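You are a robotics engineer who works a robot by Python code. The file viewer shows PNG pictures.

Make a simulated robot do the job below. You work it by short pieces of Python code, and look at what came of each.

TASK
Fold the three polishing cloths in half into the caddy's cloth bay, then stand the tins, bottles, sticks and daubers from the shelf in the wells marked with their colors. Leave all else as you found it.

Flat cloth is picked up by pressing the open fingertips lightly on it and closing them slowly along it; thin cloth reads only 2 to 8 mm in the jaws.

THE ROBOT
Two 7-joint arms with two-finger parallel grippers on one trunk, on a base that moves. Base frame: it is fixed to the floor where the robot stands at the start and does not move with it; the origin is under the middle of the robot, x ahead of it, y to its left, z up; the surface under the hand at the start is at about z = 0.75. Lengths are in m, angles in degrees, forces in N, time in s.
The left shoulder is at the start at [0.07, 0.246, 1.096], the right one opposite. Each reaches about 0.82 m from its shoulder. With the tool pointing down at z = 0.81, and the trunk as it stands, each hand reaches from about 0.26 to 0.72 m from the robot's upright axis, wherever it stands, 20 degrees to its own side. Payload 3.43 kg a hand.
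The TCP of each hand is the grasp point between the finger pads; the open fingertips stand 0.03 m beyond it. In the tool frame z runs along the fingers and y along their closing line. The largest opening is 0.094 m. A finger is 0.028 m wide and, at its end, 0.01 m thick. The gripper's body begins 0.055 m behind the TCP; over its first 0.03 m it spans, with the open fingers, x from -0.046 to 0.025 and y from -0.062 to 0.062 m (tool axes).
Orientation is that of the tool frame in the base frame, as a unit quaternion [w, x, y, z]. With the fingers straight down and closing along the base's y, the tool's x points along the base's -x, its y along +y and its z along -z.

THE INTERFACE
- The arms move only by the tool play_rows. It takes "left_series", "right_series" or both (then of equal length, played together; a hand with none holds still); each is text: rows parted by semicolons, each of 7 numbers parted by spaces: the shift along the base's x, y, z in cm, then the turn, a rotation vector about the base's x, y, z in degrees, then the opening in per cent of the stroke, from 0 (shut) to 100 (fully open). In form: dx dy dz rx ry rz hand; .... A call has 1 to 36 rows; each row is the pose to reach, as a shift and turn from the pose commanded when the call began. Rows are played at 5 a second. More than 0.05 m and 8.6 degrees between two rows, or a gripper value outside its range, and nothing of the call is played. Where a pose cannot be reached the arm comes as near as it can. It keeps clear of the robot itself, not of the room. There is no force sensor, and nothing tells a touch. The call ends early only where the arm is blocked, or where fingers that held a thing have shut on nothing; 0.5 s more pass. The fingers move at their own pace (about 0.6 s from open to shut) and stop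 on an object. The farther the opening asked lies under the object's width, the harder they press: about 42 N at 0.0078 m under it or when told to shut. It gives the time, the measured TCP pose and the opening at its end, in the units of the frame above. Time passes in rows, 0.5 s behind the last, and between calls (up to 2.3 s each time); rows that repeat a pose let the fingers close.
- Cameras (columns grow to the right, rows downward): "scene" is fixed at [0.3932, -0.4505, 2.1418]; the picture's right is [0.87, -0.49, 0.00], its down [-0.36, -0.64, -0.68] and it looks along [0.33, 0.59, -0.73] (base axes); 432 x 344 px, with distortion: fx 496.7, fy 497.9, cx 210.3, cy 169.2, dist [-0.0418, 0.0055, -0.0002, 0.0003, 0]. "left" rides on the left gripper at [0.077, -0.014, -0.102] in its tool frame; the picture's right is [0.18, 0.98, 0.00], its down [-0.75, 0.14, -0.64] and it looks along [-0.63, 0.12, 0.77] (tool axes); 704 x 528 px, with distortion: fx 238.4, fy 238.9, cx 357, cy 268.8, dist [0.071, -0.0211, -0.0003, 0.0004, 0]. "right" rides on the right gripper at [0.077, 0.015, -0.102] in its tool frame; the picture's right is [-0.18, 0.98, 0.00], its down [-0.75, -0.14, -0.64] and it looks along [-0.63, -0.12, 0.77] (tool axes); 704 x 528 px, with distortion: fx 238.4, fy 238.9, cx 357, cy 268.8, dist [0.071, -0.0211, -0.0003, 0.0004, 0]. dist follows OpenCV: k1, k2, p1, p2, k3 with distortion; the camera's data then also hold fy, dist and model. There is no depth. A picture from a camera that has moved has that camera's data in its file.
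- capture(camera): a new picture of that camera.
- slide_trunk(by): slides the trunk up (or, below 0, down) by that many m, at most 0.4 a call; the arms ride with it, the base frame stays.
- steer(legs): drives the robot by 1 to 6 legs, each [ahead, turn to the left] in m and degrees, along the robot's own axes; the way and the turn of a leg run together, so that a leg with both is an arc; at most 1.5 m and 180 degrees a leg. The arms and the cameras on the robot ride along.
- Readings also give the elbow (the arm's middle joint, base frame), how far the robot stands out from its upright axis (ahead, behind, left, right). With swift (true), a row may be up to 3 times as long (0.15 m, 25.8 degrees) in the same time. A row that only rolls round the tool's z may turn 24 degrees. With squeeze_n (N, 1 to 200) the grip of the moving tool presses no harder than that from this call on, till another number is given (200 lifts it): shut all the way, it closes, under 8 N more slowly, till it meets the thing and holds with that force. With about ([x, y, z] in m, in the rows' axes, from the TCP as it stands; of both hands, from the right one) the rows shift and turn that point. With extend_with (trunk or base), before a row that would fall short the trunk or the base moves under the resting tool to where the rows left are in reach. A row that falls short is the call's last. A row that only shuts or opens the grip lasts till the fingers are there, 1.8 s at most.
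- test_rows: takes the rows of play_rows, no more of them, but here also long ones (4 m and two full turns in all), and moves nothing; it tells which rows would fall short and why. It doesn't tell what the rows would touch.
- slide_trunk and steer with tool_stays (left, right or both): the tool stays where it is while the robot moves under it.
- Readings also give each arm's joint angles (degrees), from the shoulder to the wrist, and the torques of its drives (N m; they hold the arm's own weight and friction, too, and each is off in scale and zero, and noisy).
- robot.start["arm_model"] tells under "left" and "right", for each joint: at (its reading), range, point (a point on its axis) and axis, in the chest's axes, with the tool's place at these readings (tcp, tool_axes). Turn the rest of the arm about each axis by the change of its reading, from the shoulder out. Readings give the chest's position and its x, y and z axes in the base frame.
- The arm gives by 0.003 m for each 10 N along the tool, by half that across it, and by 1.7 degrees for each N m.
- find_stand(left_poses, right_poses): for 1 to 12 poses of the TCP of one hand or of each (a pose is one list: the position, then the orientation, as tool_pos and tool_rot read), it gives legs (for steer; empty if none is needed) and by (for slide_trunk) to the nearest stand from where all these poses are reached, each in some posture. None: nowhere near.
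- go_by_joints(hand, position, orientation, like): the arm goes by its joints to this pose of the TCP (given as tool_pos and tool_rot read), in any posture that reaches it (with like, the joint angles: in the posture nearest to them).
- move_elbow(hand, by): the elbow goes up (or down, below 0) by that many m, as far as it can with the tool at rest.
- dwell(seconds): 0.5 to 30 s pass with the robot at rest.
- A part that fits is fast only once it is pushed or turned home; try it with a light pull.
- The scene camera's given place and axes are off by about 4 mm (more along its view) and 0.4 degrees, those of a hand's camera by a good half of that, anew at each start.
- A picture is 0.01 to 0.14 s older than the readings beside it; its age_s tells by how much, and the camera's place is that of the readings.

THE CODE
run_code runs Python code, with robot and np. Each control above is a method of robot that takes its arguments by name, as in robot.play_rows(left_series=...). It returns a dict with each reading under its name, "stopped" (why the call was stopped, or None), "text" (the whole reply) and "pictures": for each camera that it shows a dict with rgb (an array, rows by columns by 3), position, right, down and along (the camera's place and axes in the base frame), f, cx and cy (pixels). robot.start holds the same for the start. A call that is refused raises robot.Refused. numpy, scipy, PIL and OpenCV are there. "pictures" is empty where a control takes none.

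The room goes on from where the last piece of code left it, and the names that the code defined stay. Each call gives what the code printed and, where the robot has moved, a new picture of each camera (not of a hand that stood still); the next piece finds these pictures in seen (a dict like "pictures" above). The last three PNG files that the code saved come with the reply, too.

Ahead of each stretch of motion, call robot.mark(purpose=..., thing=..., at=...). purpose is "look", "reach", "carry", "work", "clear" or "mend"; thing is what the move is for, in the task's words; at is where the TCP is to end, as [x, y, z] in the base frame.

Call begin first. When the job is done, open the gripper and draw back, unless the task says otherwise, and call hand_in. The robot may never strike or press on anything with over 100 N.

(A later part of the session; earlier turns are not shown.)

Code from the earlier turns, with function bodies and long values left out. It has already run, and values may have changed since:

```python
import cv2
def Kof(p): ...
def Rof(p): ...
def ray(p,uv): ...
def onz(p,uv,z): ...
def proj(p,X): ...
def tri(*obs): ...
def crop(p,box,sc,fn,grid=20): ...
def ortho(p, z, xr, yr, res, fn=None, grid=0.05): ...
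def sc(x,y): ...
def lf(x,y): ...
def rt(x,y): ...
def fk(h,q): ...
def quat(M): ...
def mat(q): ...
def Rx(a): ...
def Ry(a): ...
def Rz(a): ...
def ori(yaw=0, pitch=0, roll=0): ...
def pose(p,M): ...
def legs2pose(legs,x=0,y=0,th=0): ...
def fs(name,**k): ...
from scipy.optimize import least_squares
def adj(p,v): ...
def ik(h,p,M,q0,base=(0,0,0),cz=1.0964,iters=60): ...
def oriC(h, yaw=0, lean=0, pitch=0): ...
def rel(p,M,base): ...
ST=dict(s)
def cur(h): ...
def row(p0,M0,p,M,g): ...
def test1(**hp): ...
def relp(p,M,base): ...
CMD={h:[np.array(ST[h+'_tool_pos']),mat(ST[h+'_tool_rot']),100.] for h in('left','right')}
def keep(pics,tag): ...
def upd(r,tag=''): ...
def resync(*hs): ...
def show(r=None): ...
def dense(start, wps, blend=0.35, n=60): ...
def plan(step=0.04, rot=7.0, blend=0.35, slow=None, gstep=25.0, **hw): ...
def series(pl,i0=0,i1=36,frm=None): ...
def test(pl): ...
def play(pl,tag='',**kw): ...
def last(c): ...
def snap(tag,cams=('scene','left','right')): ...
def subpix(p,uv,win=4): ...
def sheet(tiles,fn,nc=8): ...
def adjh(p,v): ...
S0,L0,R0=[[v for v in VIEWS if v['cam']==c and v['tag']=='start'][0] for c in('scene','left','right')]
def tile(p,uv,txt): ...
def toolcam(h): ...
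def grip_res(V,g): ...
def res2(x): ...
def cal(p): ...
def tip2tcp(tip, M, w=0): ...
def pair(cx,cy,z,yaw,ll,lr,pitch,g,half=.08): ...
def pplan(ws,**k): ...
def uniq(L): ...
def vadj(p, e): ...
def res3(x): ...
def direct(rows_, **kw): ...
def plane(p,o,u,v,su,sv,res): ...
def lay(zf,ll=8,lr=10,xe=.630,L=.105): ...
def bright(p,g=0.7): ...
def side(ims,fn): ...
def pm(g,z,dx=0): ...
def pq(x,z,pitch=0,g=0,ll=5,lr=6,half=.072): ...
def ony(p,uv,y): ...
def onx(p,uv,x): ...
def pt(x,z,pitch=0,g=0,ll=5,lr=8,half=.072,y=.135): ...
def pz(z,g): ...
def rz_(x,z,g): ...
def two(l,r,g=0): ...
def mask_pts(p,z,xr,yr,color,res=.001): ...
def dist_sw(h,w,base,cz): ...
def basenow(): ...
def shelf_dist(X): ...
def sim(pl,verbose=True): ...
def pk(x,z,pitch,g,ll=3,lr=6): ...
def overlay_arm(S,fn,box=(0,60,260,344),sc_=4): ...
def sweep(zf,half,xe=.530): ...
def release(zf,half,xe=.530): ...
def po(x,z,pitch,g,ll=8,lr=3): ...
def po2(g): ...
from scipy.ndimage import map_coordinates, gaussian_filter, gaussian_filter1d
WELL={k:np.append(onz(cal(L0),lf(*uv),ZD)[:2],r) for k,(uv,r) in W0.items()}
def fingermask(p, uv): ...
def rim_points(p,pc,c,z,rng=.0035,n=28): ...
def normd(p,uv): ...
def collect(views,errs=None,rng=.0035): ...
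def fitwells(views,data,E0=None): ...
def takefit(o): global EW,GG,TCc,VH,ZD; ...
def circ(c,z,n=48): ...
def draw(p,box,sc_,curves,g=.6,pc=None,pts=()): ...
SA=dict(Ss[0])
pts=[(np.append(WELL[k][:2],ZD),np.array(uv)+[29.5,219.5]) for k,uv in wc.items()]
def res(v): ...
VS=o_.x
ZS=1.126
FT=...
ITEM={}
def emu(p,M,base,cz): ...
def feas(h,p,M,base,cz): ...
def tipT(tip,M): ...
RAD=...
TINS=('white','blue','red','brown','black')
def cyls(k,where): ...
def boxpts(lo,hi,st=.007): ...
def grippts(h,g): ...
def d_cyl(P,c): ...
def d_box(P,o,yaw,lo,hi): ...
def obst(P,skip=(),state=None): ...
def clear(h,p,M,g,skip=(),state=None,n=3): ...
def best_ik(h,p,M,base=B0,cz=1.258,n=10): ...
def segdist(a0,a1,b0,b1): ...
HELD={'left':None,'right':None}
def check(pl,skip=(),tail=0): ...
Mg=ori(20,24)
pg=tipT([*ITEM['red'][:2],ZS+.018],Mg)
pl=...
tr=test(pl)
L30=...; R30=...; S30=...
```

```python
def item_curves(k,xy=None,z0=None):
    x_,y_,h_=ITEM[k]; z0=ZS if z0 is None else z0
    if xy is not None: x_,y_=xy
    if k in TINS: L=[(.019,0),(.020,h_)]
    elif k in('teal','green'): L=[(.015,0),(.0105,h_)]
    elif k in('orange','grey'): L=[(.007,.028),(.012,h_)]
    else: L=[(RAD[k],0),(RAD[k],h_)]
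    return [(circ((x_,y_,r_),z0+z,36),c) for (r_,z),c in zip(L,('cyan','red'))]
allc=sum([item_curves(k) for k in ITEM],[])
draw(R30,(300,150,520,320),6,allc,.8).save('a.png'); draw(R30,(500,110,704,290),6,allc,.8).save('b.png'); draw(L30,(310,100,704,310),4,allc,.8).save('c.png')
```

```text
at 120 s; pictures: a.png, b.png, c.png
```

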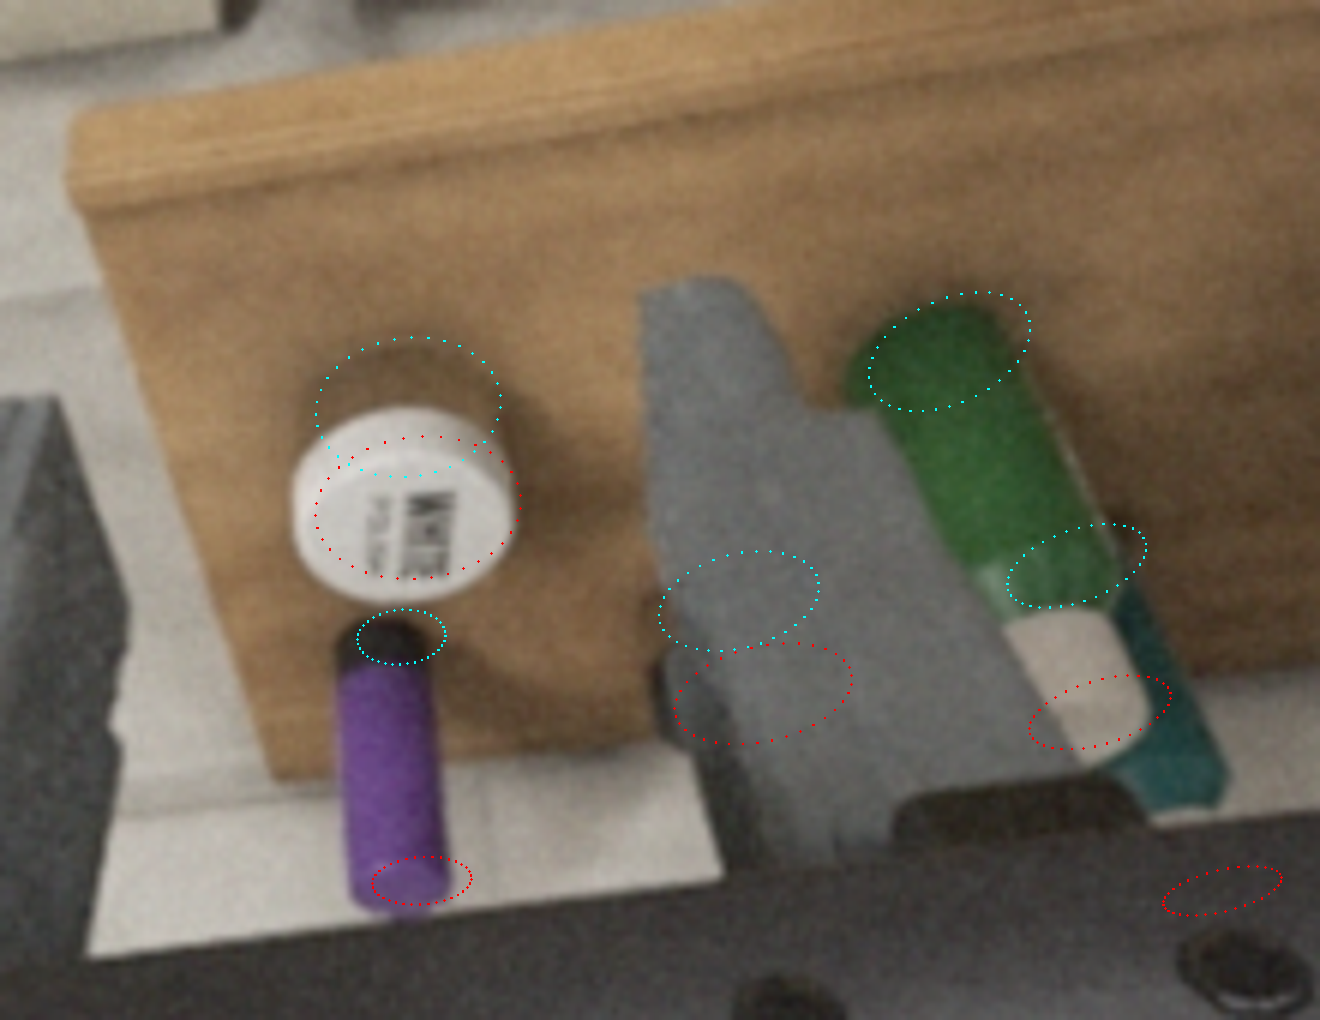

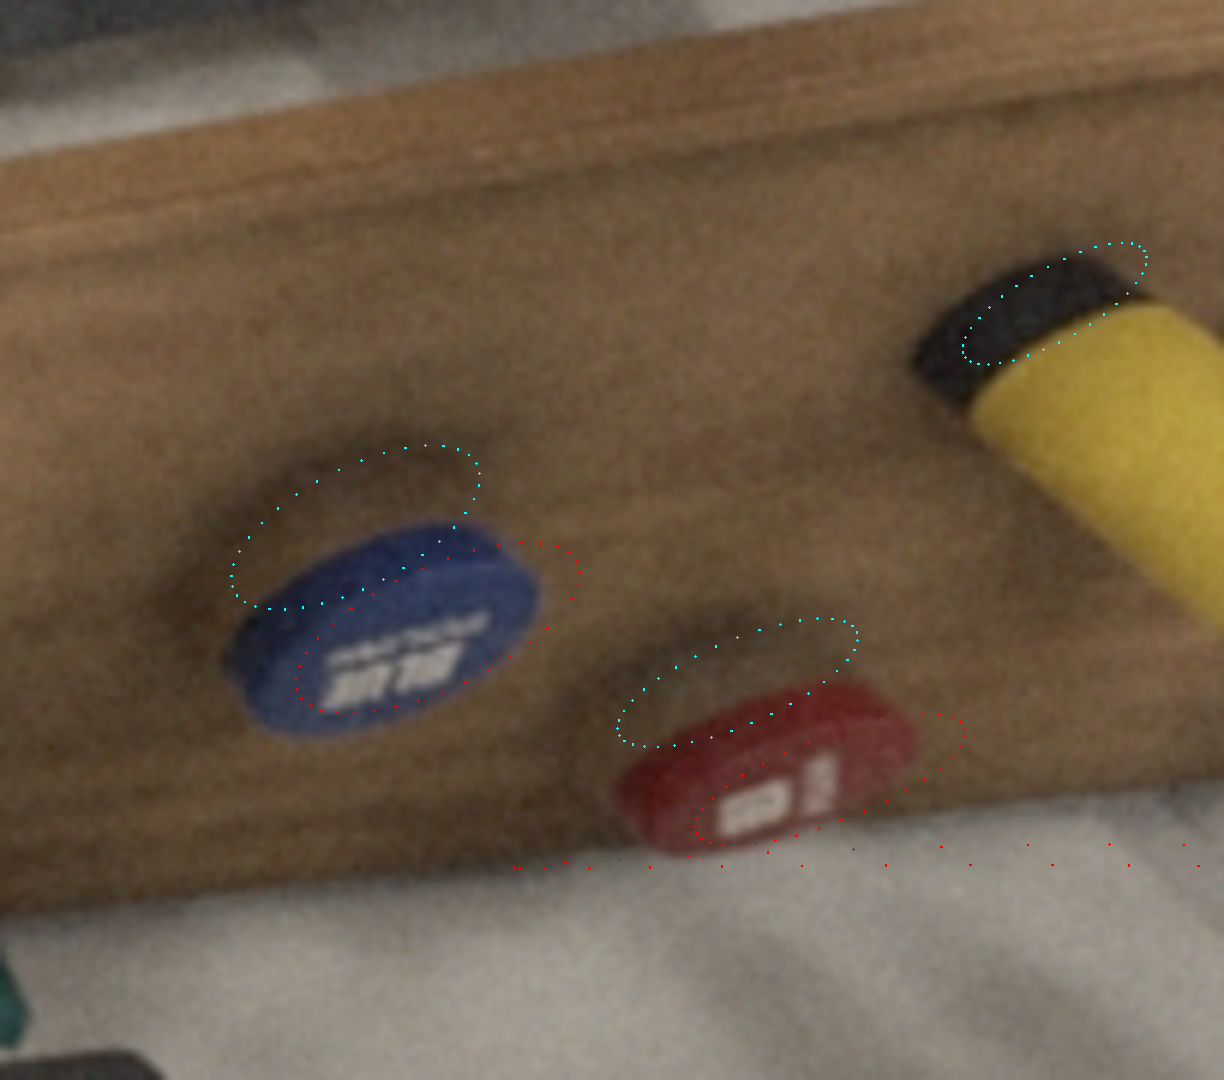

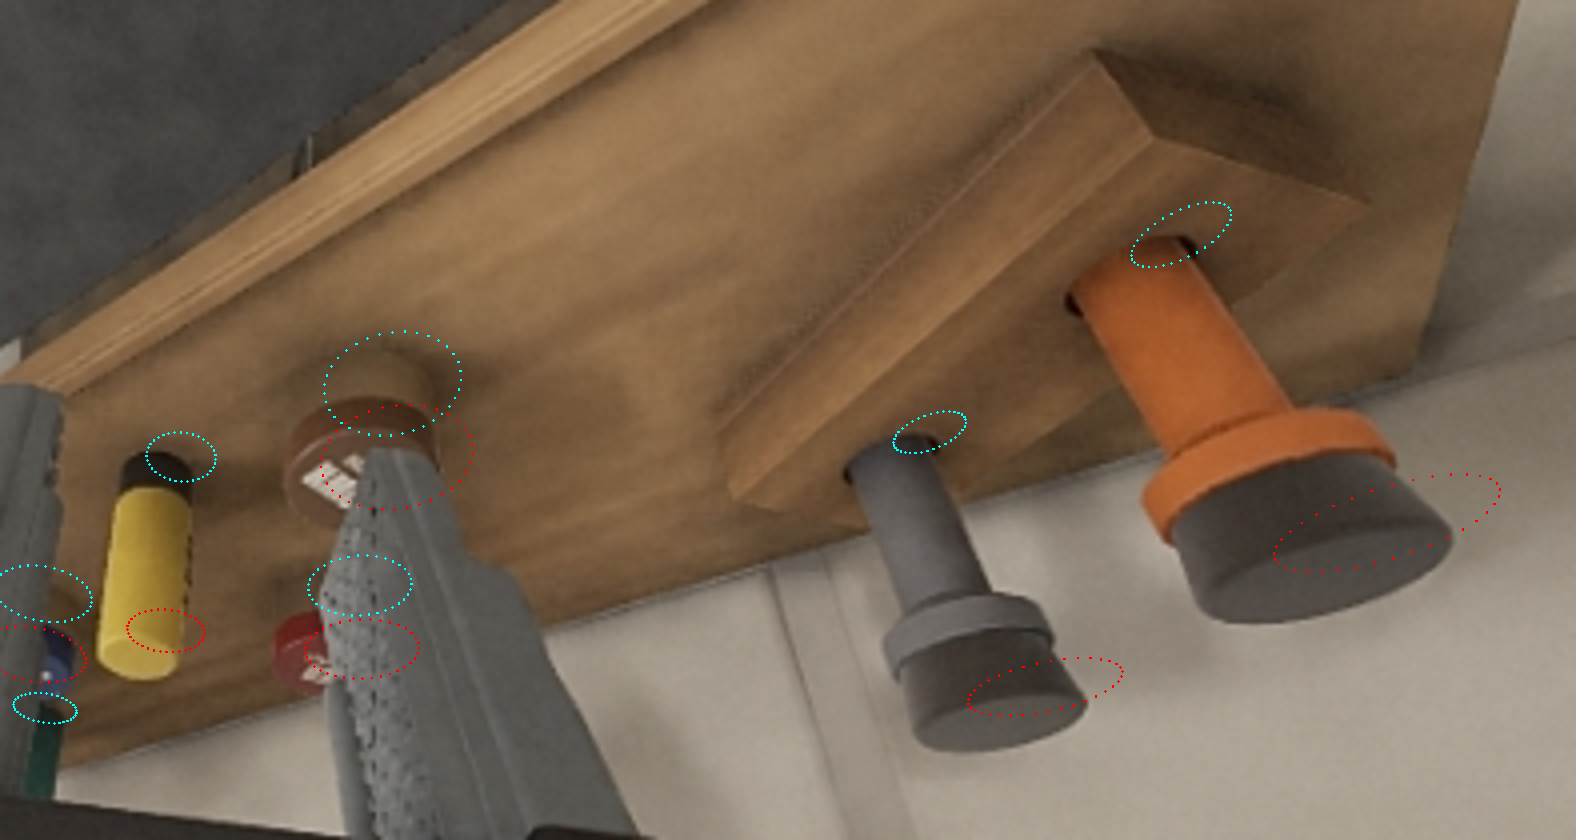

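```python
TYPE={**{k:'tin' for k in TINS},'yellow':'stick','purple':'stick','teal':'bottle','green':'bottle','orange':'dauber','grey':'dauber'}
IN=list(ITEM); TN=['tin','stick','bottle','dauber']
tops=[(R30,'white',(367,237.5)),(R30,'purple',(366.5,298)),(R30,'blue',(565.7,218)),(R30,'red',(629.7,241.3)),(L30,'yellow',(344.1,263.9)),(L30,'brown',(399.6,219)),(L30,'orange',(642.6,241.6)),(L30,'grey',(560,279)),
      (R0,'yellow',(627,339.5)),(R0,'brown',(645,321.5)),(L0,'purple',(115,377.5))]+[(SA,k,v[1]) for k,v in FT.items()]+[(SA,'orange',(191,104)),(SA,'grey',(208.7,109))]
feet=[(L30,'yellow',(349,219)),(R30,'yellow',(668,162.6)),(R30,'purple',(363.5,257)),(R30,'green',(453.8,210.7)),(R0,'yellow',(597,308.5))]+[(SA,k,FT[k][0]) for k in('yellow','purple','green','teal')]
def res(x):
    q=adj(SA,x[:6]); z0=x[6]; Hh=dict(zip(TN,x[7:11])); XY=dict(zip(IN,x[11:].reshape(-1,2))); o=[(proj(q,X)[0]-uv)/0.8 for X,uv in pts]
    for p,k,uv in tops: o.append((proj(q if p is SA else cal(p),[*XY[k],z0+Hh[TYPE[k]]])[0]-uv)/(.4 if p is SA else .8))
    for p,k,uv in feet: o.append((proj(q if p is SA else cal(p),[*XY[k],z0])[0]-uv)/(.6 if p is SA else 1.2))
    return np.concatenate(o+[x[:3]/np.array([.004,.005,.006]),x[3:6]/np.radians(.4)])
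o_=least_squares(res,np.concatenate([VS,[ZS,.028,.067,.087,.1],np.array([ITEM[k][:2] for k in IN]).ravel()]),x_scale=1e-3,loss='soft_l1'); x=o_.x
VS=x[:6].copy(); ZS=x[6]; print(VS[:3],np.degrees(VS[3:]),ZS,x[7:11]); print(o_.fun.round(1))
for k,xy in zip(IN,x[11:].reshape(-1,2)): ITEM[k]=[xy[0],xy[1],x[7+TN.index(TYPE[k])]]; print(k,np.round(ITEM[k],4))
allc=sum([item_curves(k) for k in ITEM],[])
draw(R30,(300,150,704,320),4,allc,.8).save('a.png'); draw(L30,(310,100,704,310),4,allc,.8).save('c.png')
```

```text
[ 0.0027 -0.005   0.0007] [0.0436 0.5969 0.2008] 1.129141212916881 [0.0265 0.0671 0.0865 0.1014]
[-0.1  0.4 -0.2  0.3 -0.3  0.1 -0.5  0.1 -0.6 -0.1 -0.3  0.4 -0.2  0.1 -0.3  0.3 -0.3  0.1 -0.2 -0.  -0.3 -0.1  0.4 -0.7 -0.8 -1.3  0.5 -0.5  0.  -1.1  0.
 -0.8 -0.4 -0.6 -0.   0.   0.4  0.1  0.3 -1.7  0.1  0.2 -0.2 -0.3 -0.2 -0.1  1.1  1.2  2.8 -0.  -0.2  1.4  0.3  1.3 -0.1 -0.  -0.  -0.1 -0.2  0.  -0.   0.
  0.4 -0.2 -0.3 -0.2  0.7  1.9  0.5  0.4  0.1 -0.9 -0.1 -0.6 -0.1 -0.6  0.1  0.4 -0.2  0.3 -0.2  0.1 -0.3  0.2  0.5  1.4 -0.  -0.5  0.1 -0.2  0.   0.1  0.7
 -1.   0.1  0.1  1.5  0.5]
yellow [0.8209 0.3048 0.0671]
blue [0.8491 0.2146 0.0265]
teal [0.9111 0.1442 0.0865]
green [0.8359 0.1042 0.0865]
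black [0.9069 0.0679 0.0265]
white [ 0.828  -0.0007  0.0265]
purple [ 0.8999 -0.015   0.0671]
brown [0.835  0.3705 0.0265]
red [0.9121 0.3137 0.0265]
orange [0.8741 0.5243 0.1014]
grey [0.9065 0.4798 0.1014]
at 120 s; pictures: a.png, c.png
```

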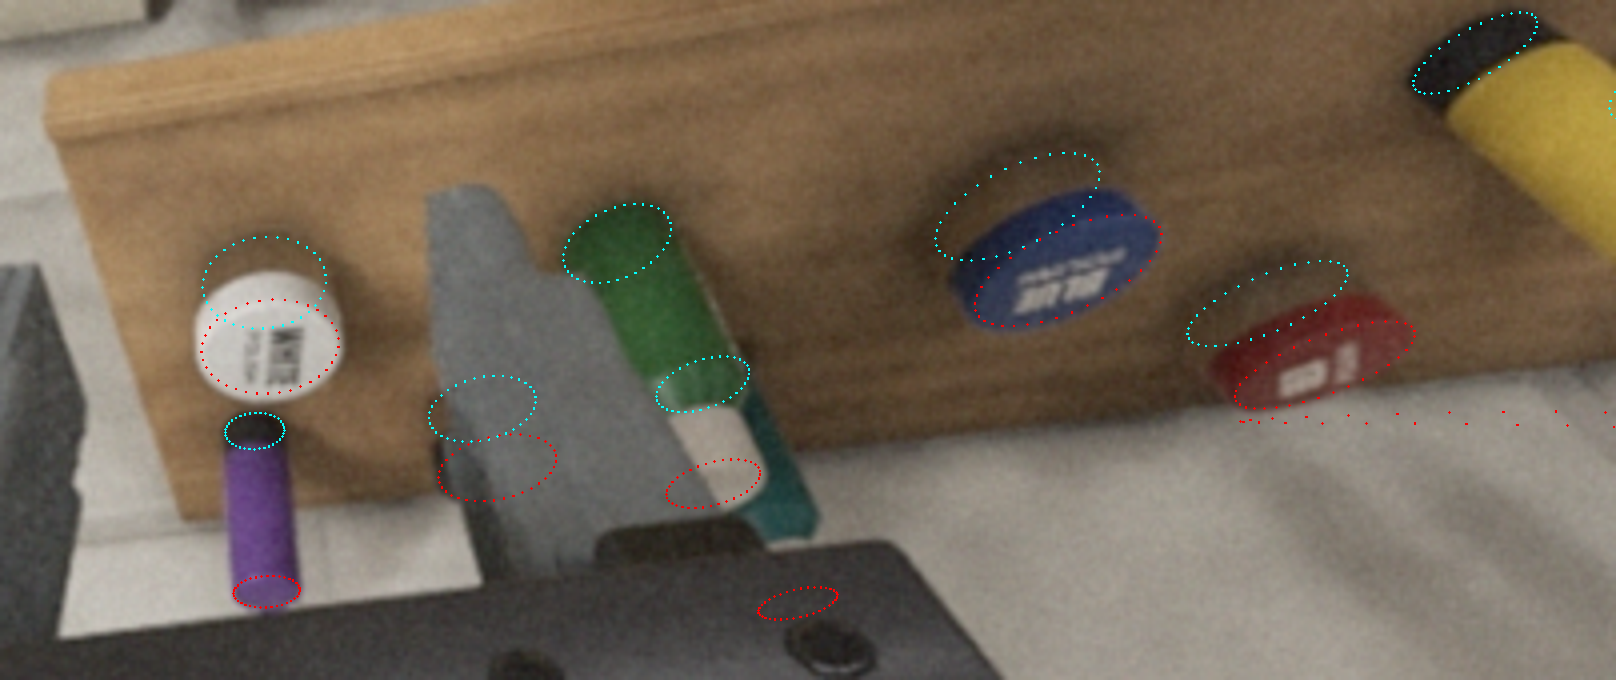

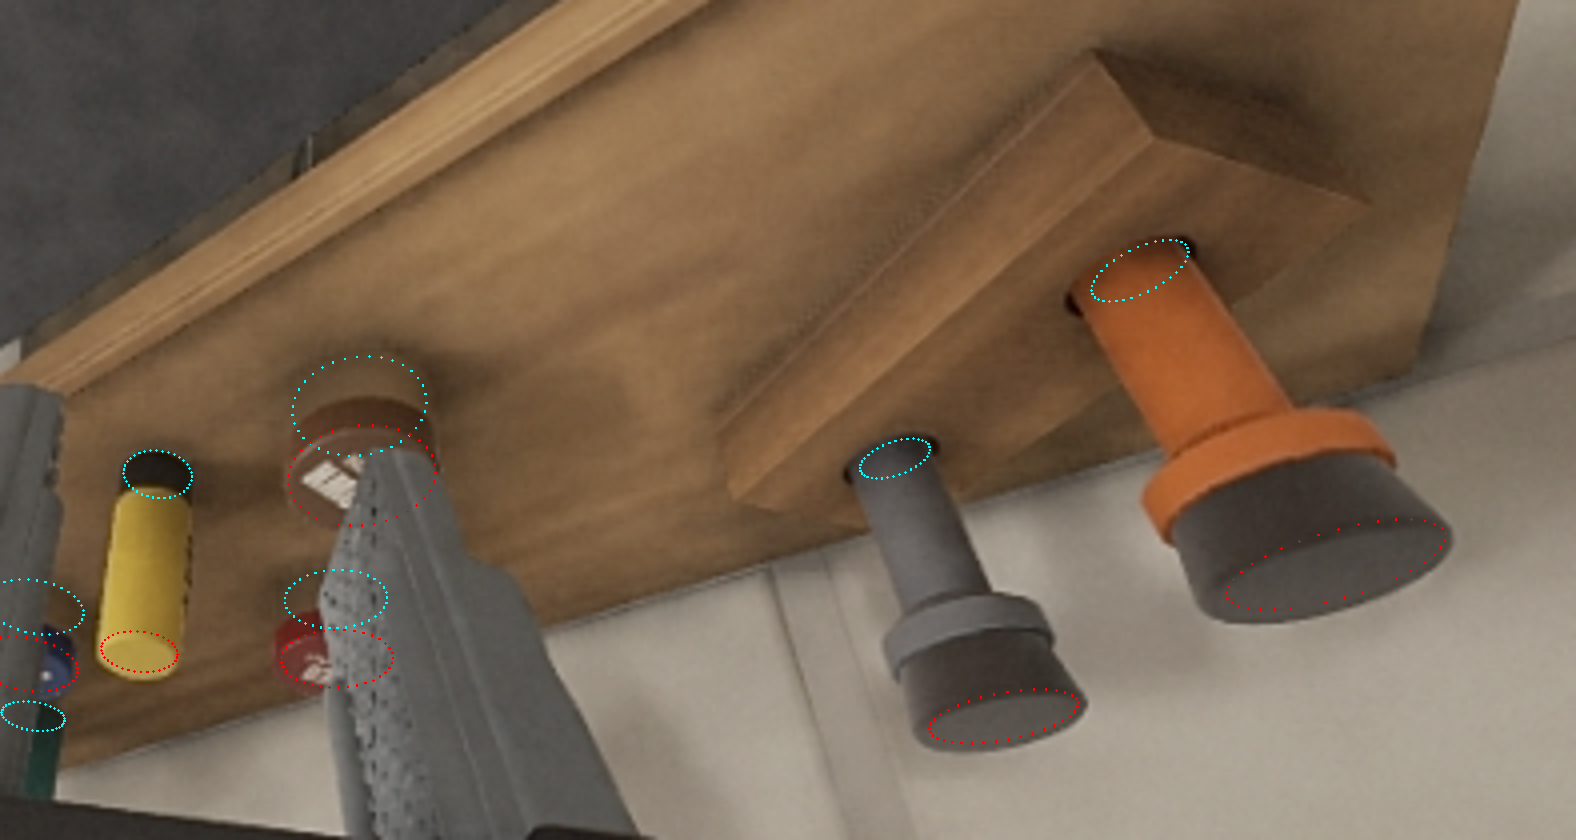

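```python
SHAPE={'tin':[(.021,.018),(.021,.027)],'stick':[(.011,.010),(.011,.067)],'bottle':[(.015,.001),(.015,.064)],'dauber':[(.0078,.032),(.0078,.074)]}
def hullpts(shape,xy,z0,tilt=(0,0)):
    P=np.vstack([circ((0,0,r_),z,40) for r_,z in shape]); P[:,0]+=tilt[0]*P[:,2]; P[:,1]+=tilt[1]*P[:,2]
    return P+[xy[0],xy[1],z0]
def edge_obs(p,pc,P,rng=4,step=2.5,thr=10,excl=None):
    uv=proj(pc,P); Hl=cv2.convexHull(uv.astype(np.float32))[:,0].astype(float); c=Hl.mean(0); Hl=np.vstack([Hl,Hl[:1]])
    sl=np.concatenate([[0],np.cumsum(np.linalg.norm(np.diff(Hl,axis=0),axis=1))]); t=np.arange(0,sl[-1],step)
    f=lambda t:np.stack([np.interp(t%sl[-1],sl,Hl[:,i]) for i in(0,1)],1)
    Q=f(t); T=f(t+1)-f(t-1); N=np.stack([T[:,1],-T[:,0]],1); N/=np.linalg.norm(N,axis=1)[:,None]; N*=np.sign(((Q-c)*N).sum(1))[:,None]
    G=p.setdefault('sm',np.stack([gaussian_filter(p['rgb'][...,i].astype(float),.7) for i in range(3)]))
    d=np.arange(-rng-1,rng+1.01,.25); U=Q[:,None]+N[:,None]*d[None,:,None]
    I=np.stack([map_coordinates(G[i],[U[...,1],U[...,0]],order=1,mode='nearest') for i in range(3)],-1)
    D=np.linalg.norm(gaussian_filter1d(I,2,axis=1,order=1),axis=2)*4; j=D[:,4:-4].argmax(1)+4
    ok=(j>4)&(j<len(d)-5)&(D[np.arange(len(j)),j]>thr/2)&(Q[:,0]>3)&(Q[:,0]<700)&(Q[:,1]>3)
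    if p['cam']!='scene': ok&=~fingermask(p,Q)
    if excl is not None: ok&=~excl(Q)
    return (Q+N*d[j][:,None])[ok],N[ok]
def fit_item(views,shape,xy,z0,free='xy',it=3,rng=4):
    x=np.zeros(5)
    def P_(x): return hullpts([(r_+x[2],z) for r_,z in shape],(xy[0]+x[0],xy[1]+x[1]),z0+x[3])
    sg=np.array([.02,.02,.01 if 'r' in free else 1e-5,.01 if 'z' in free else 1e-5,1])
    for i in range(it):
        ob=[(cal(p),)+edge_obs(p,cal(p),P_(x),rng if i==0 else 2.5) for p in views]
        def res(x): return np.concatenate([((U*N).sum(1)-(N@proj(pc,P_(x)).T).max(1))/.6 for pc,U,N in ob]+[x/sg])
        o=least_squares(res,x,loss='cauchy',x_scale=1e-3); x=o.x
    return np.array([xy[0]+x[0],xy[1]+x[1]]),x[2],x[3],[len(b[1]) for b in ob],float(np.median(np.abs(o.fun[:-5]))*.6),P_(x)
GR={'tin':(.018,58,15),'stick':(.046,40,12),'bottle':(.050,48,12),'dauber':(.06,45,12)} # tip height over the foot, opening, squeeze
def grasp(k,az,th,dz=0,g=None,tz=None):
    M=ori(az,th); tz0,g0,_=GR[TYPE[k]]; return (tipT([*ITEM[k][:2],ZS+(tz0 if tz is None else tz)+dz],M),M,g0 if g is None else g)
def back(w,d): return (w[0]-w[1][:,2]*d,w[1],w[2])
gl=grasp('yellow',-47,20); gr=grasp('white',0,15)
pl=plan(left=[back(gl,.035)],right=[back(gr,.035)],step=.035); tr=test(pl); print(tr); _=check(pl)
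if 'every' in tr[1]:
    robot.mark(purpose='reach',thing='white tin and yellow wax stick',at=[float(v) for v in gr[0]])
    play(pl); S31,L31,R31=snap('pre1')
    a=fit_item([R31,R30],SHAPE['tin'],ITEM['white'][:2],ZS,'xyrz'); b=fit_item([L31,L30],SHAPE['stick'],ITEM['yellow'][:2],ZS,'xyrz'); print(a[:5],b[:5])
    side([draw(L31,(280,130,440,290),5,[(b[5],'cyan')],.8),draw(R31,(280,130,440,290),5,[(a[5],'cyan')],.8)],'a.png')
```

```text
(5, 'every row is in reach')
  left ([('yellow', 16, 4), ('brown', 48, 4), ('lip', 70, 4), ('shelf', 74, 4)], 'ikerr', 0.0001, 'dq', 6, [124.0, 18.0, 67.0, 74.0, 100.0, 82.0, 159.0])
  right ([('white', 26, 4), ('green', 45, 4), ('shelf', 48, 4), ('lip', 57, 3)], 'ikerr', 0.0, 'dq', 5, [137.0, 42.0, 44.0, 84.0, -39.0, -84.0, 52.0])
  arms (0.322, 4)
t 121.2 stopped None base [0.2091, 0.2995, -0.0] chest [0.2113, 0.2983, 1.2561]
left [0.8049 0.3204 1.2377] err mm [-0.8 -0.7  1.5] deg [-0.3 -0.1  0. ] w 0.0374 q [123.9, 17.9, 66.9, 74.2, 99.7, 81.5, 159.4] tq [15.31, 1.0, 6.75, -3.51, -0.13, -0.3, -0.01]
right [ 0.8107 -0.0002  1.2114] err mm [-0.5  0.5  1.5] deg [-0.   0.1  0.1] w 0.054 q [137.3, 42.1, 43.9, 84.3, -38.4, -84.7, 52.3] tq [15.36, -3.37, 8.3, -4.27, -0.2, 0.17, -0.07]
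(array([ 0.8268, -0.0002]), np.float64(0.0004961651341749684), np.float64(0.0014129810732104462), [75, 45], 0.27509355264709257) (array([0.8303, 0.2946]), np.float64(0.001400848426032831), np.float64(-0.006223342279892779), [16, 50], 0.2499999999997442)
at 121 s; pictures: scene, right, left, a.png
```

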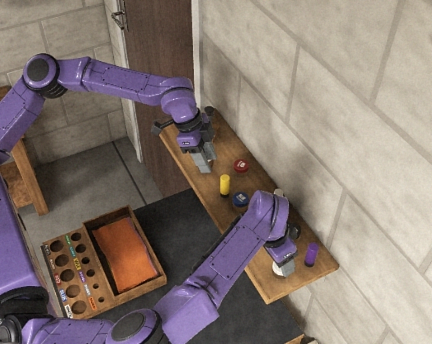

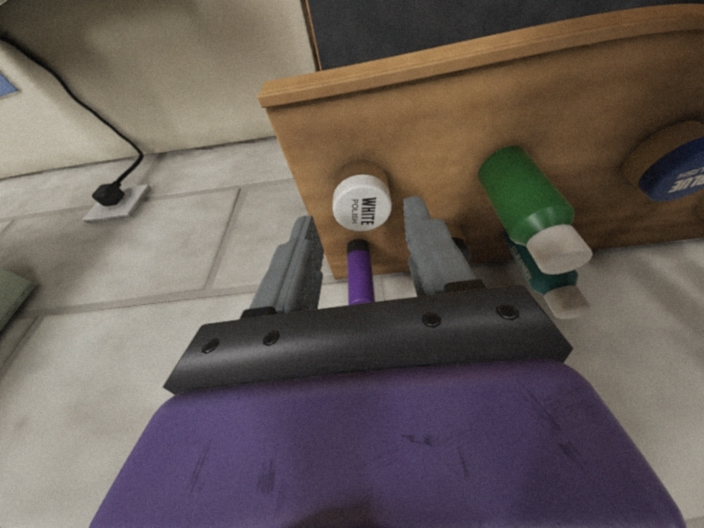

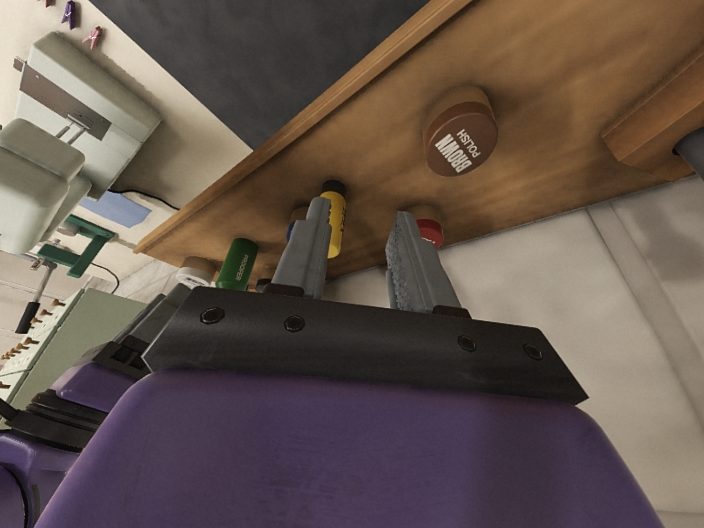

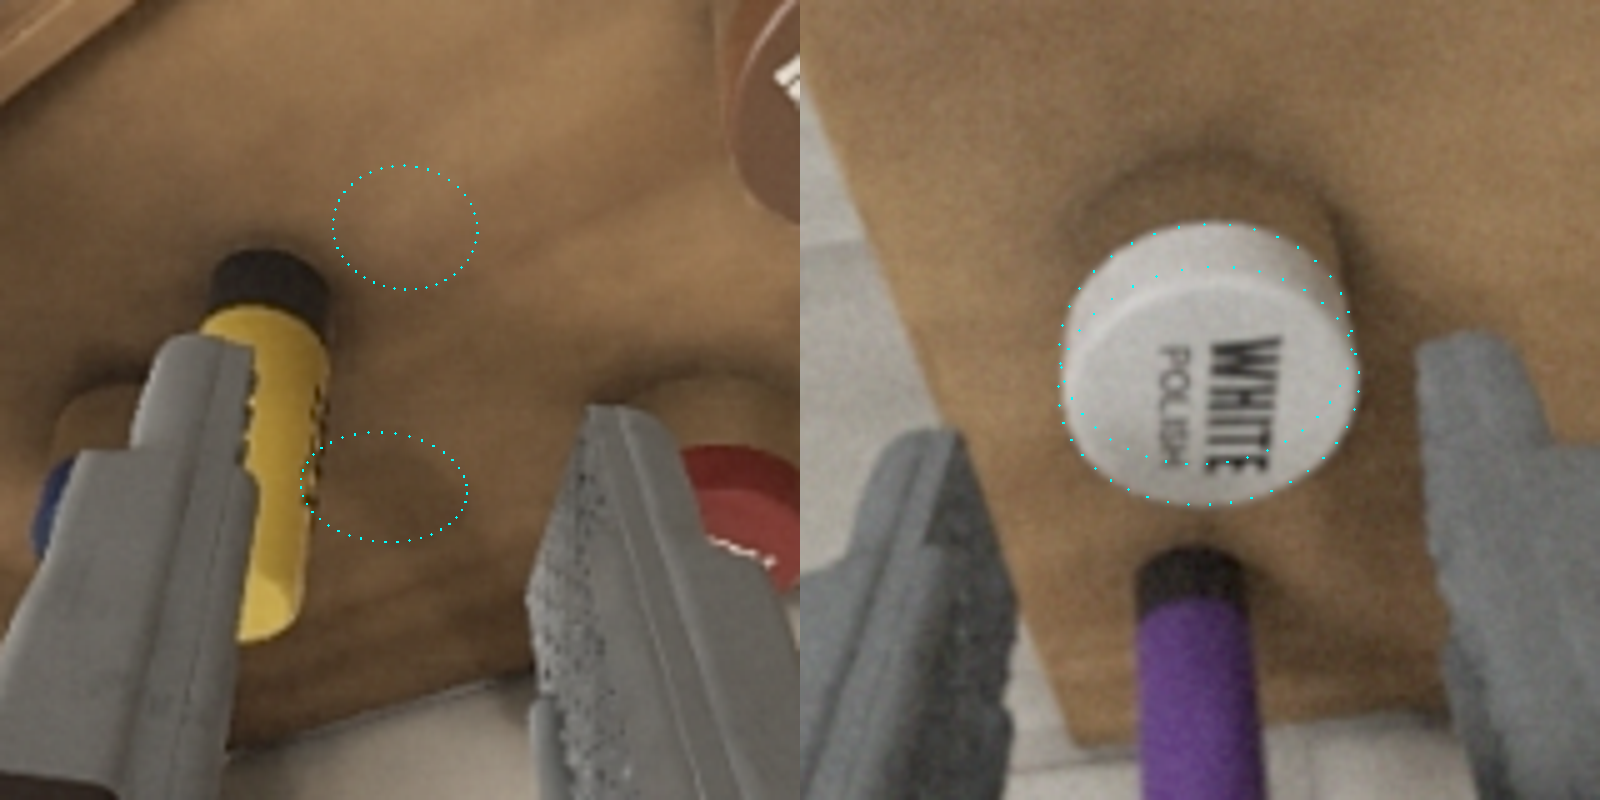

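```python
F=onz(cal(L31),(334,193),ZS); print(F,onz(cal(S31),(224.3,191.5),ZS))
b=fit_item([L31,S31],SHAPE['stick'],F[:2],ZS,'xy'); print(b[:5])
old=list(ITEM['yellow']); ITEM['yellow'][:2]=b[0]; ITEM['white'][:2]=a[0]
allc=sum([item_curves(k) for k in ITEM],[])
side([draw(S30,(165,90,335,290),4,allc,.9),draw(S31,(165,90,335,290),4,allc,.9)],'a.png')
draw(L31,(170,60,560,300),4,allc+[(b[5],'white')],.8).save('b.png'); draw(R31,(300,100,704,330),4,allc,.8).save('c.png')
```

```text
[0.8341 0.2601 1.1291] [0.8358 0.2707 1.1291]
(array([0.8336, 0.2611]), np.float64(-3.566667490117757e-07), np.float64(3.334529128912879e-07), [36, 21], 0.7356359666193271)
at 121 s; pictures: a.png, b.png, c.png
```

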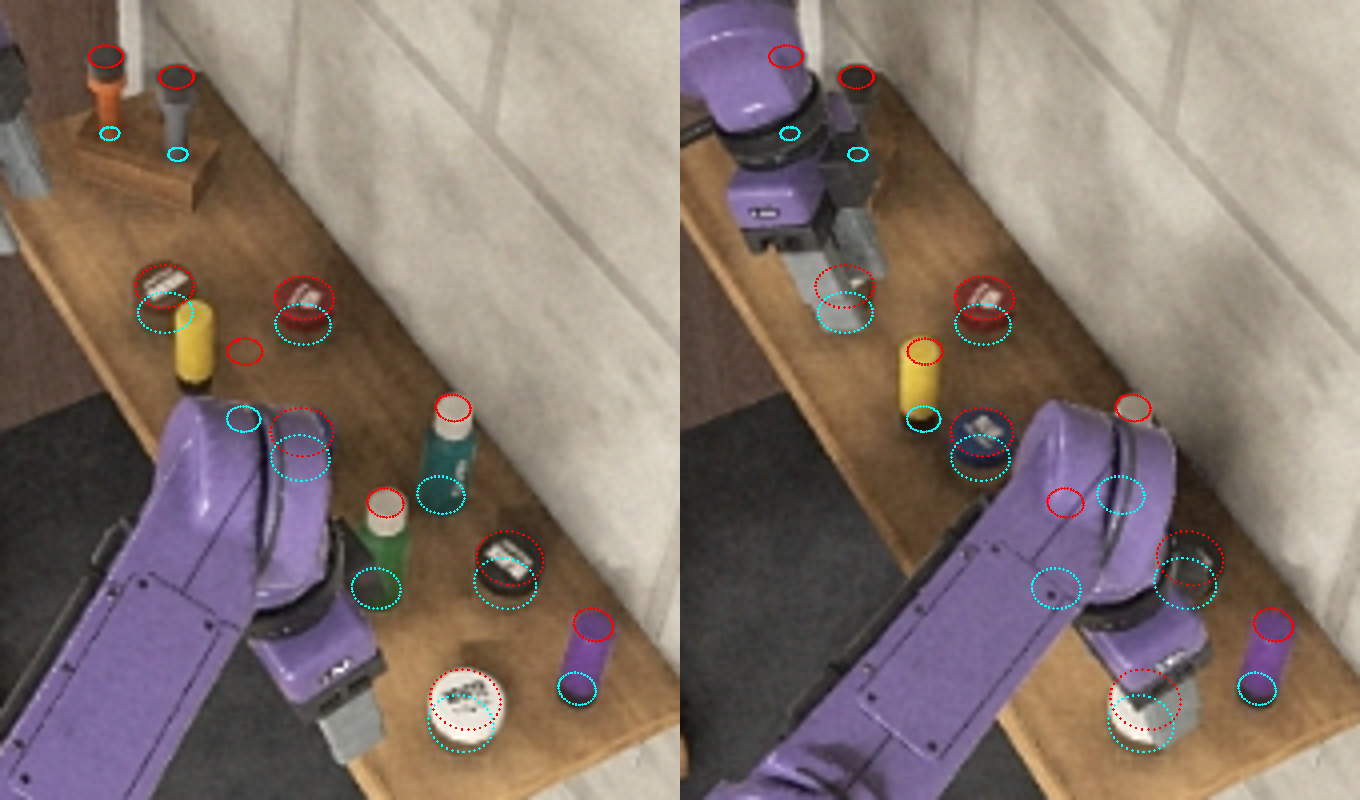

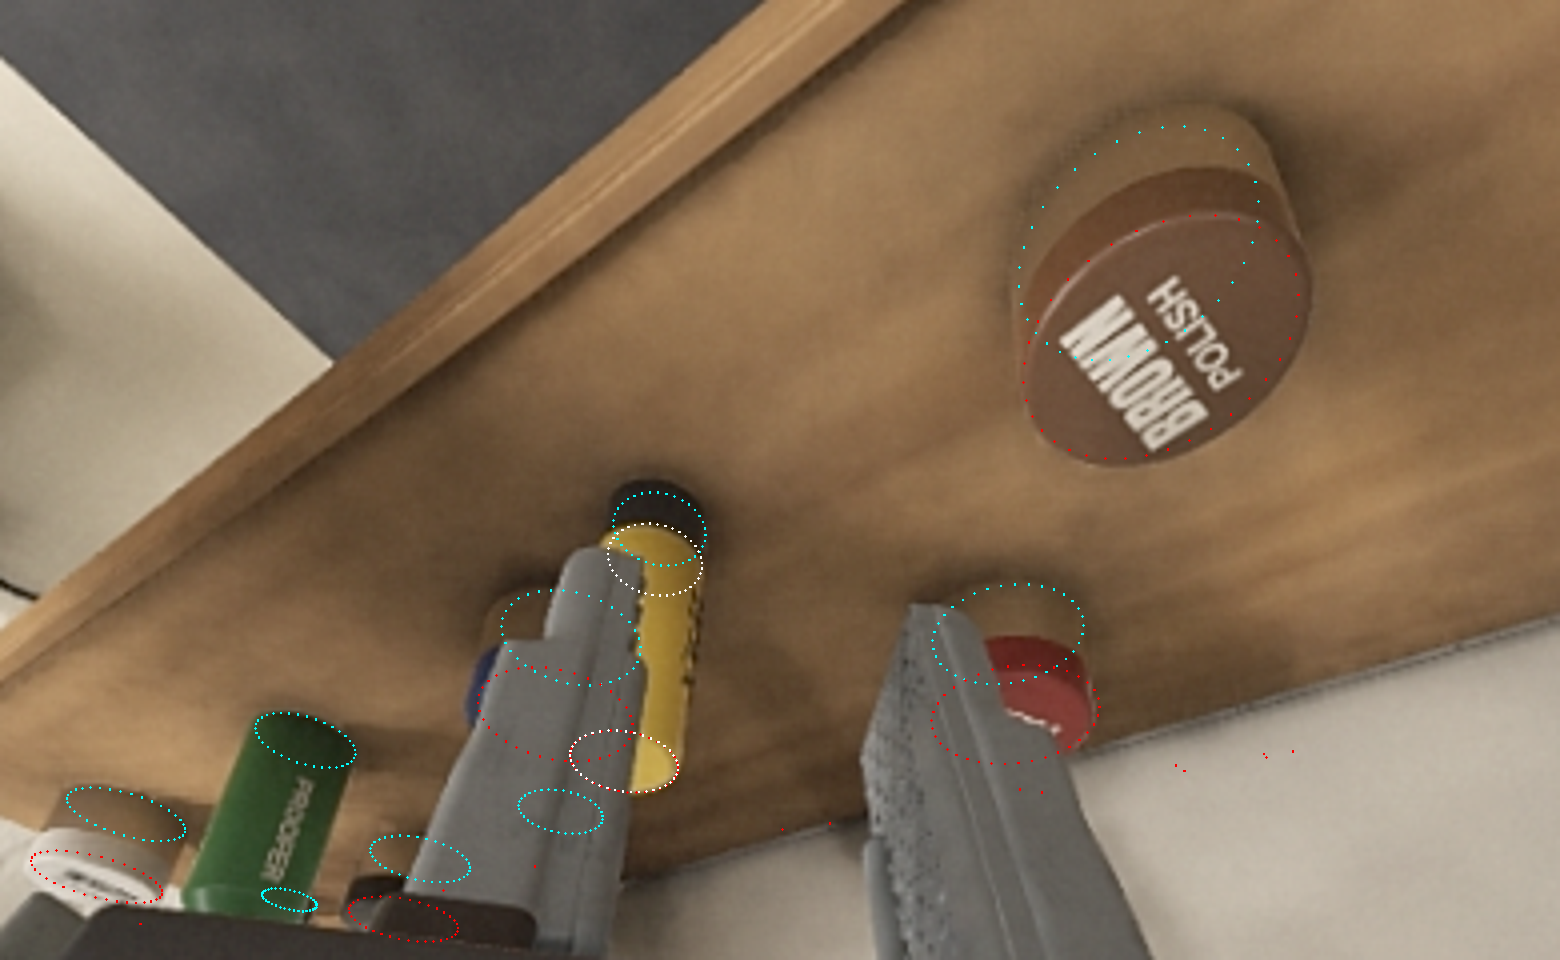

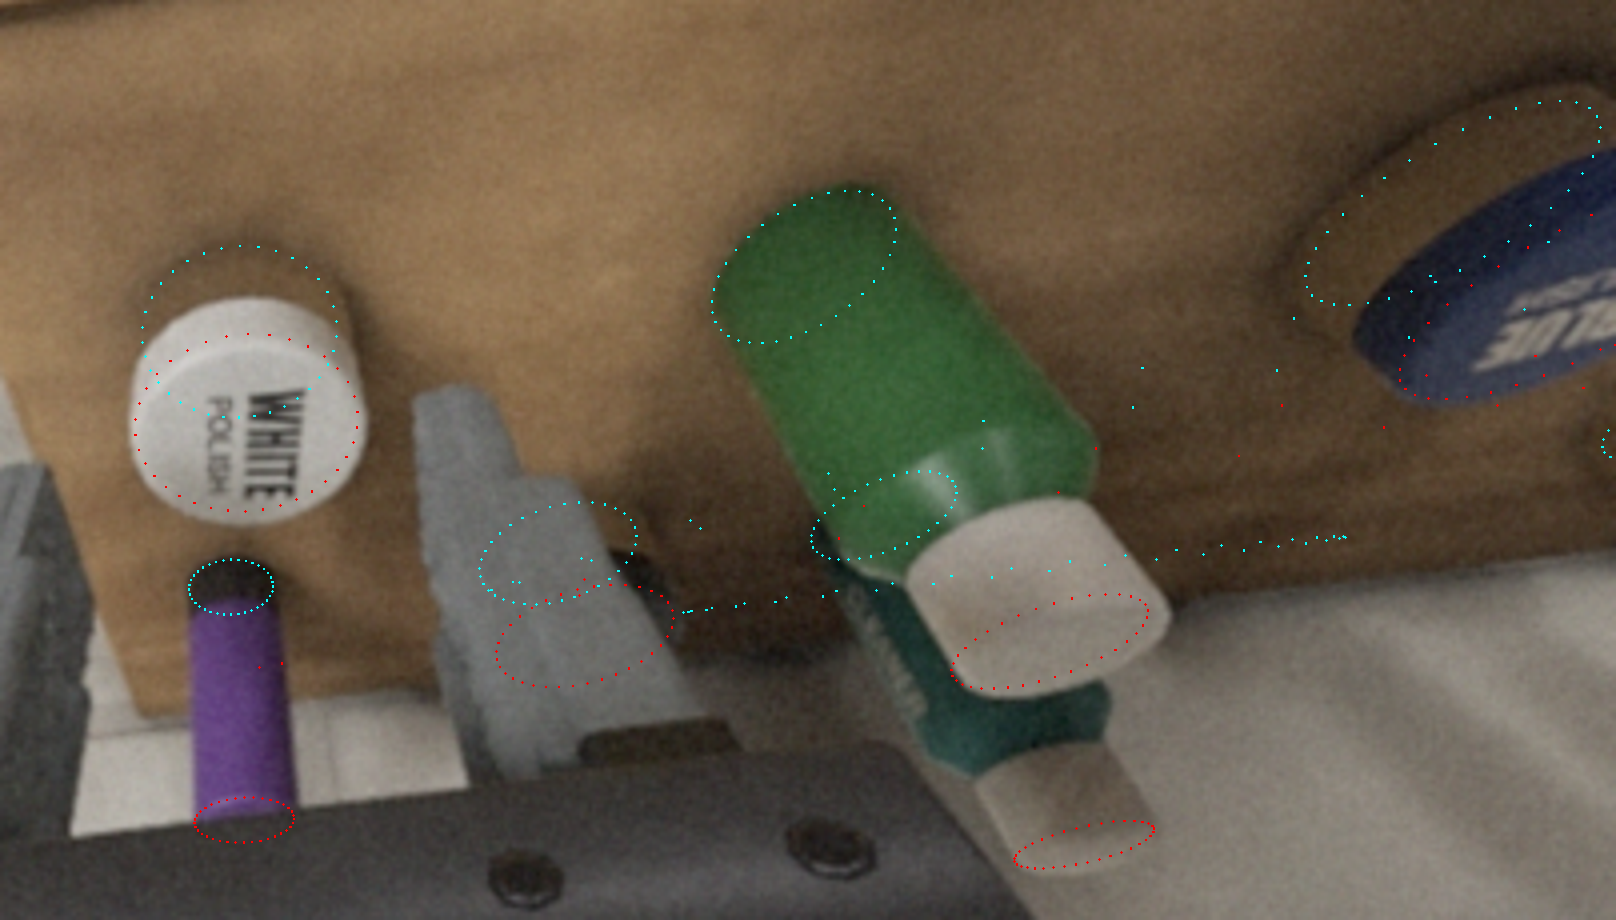

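```python
def fit_cyl(views,x0,sg=(.02,.02,.003,.005,.005),it=4,rng=4,thr=10):
    x0=np.array(x0,float); x=x0.copy()
    P_=lambda x: hullpts([(x[2],x[3]),(x[2],x[4])],x[:2],0)
    for i in range(it):
        ob=[(cal(p),)+edge_obs(p,cal(p),P_(x),rng if i==0 else 2.5,thr=thr) for p in views]
        def res(x): return np.concatenate([((U*N).sum(1)-(N@proj(pc,P_(x)).T).max(1))/.6 for pc,U,N in ob]+[(x-x0)/np.array(sg)])
        o=least_squares(res,x,loss='cauchy',x_scale=1e-3); x=o.x
    sd=np.sqrt(np.diag(np.linalg.inv(o.jac.T@o.jac)))
    return x,P_(x),(sd*1000).round(1),[len(b[1]) for b in ob],round(float(np.median(np.abs(o.fun[:-5]))*.6),2)
out=[]
for k,vs,r_,lo,hi in(('white',[R30,R31,L31],.021,1.147,1.157),('brown',[L30,L31,R0],.021,1.147,1.157),('blue',[R30,R31],.021,1.147,1.157),('red',[R30,L31,L30],.021,1.147,1.157),
                     ('purple',[R30,R31,L0],.011,1.127,1.196),('green',[R30,R31,L31],.015,1.127,1.19)):
    f=fit_cyl(vs,[*ITEM[k][:2],r_,lo,hi]); print(k,f[0],f[2:]); out.append((f[1],'cyan'))
f=fit_cyl([L30,R0,R30],[*old[:2],.011,1.127,1.196]); print('yellow old',f[0],f[2:])
f=fit_cyl([L31,S31],[.832,.262,.011,1.127,1.196],sg=(.02,.02,.0003,.001,.001)); print('yellow',f[0],f[2:]); out.append((f[1],'white'))
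draw(L31,(170,60,560,300),4,out,.8).save('b.png'); draw(R31,(300,100,704,330),4,out[:1]+out[2:3]+out[4:6],.8).save('c.png')
```

```text
white [ 0.8265 -0.0001  0.0209  1.1477  1.1589] (array([0.2, 0.1, 0.1, 0.3, 0.3]), [45, 74, 25], 0.24)
brown [0.8351 0.3711 0.0212 1.1461 1.1565] (array([0.3, 0.1, 0.2, 0.4, 0.4]), [25, 88, 32], 0.28)
blue [0.8466 0.2109 0.0201 1.1478 1.1592] (array([0.6, 0.7, 0.1, 0.6, 0.5]), [51, 61], 0.24)
red [0.911  0.3118 0.0202 1.1454 1.1573] (array([0.5, 0.5, 0.3, 0.4, 0.5]), [49, 0, 10], 0.25)
purple [ 0.8991 -0.0144  0.0117  1.129   1.1964] (array([0.5, 0.1, 0.1, 0.6, 0.4]), [41, 56, 32], 0.25)
green [0.8352 0.1045 0.0154 1.1292 1.1919] (array([0.2, 0.1, 0.1, 0.2, 0.4]), [21, 100, 32], 0.42)
yellow old [0.8208 0.304  0.0116 1.1285 1.1974] (array([0.1, 0.1, 0.1, 0.2, 0.3]), [54, 53, 50], 0.25)
yellow [0.8306 0.2633 0.0116 1.1298 1.1978] (array([0.3, 0.4, 0.2, 0.6, 0.6]), [43, 20], 0.26)
at 121 s; pictures: b.png, c.png
```

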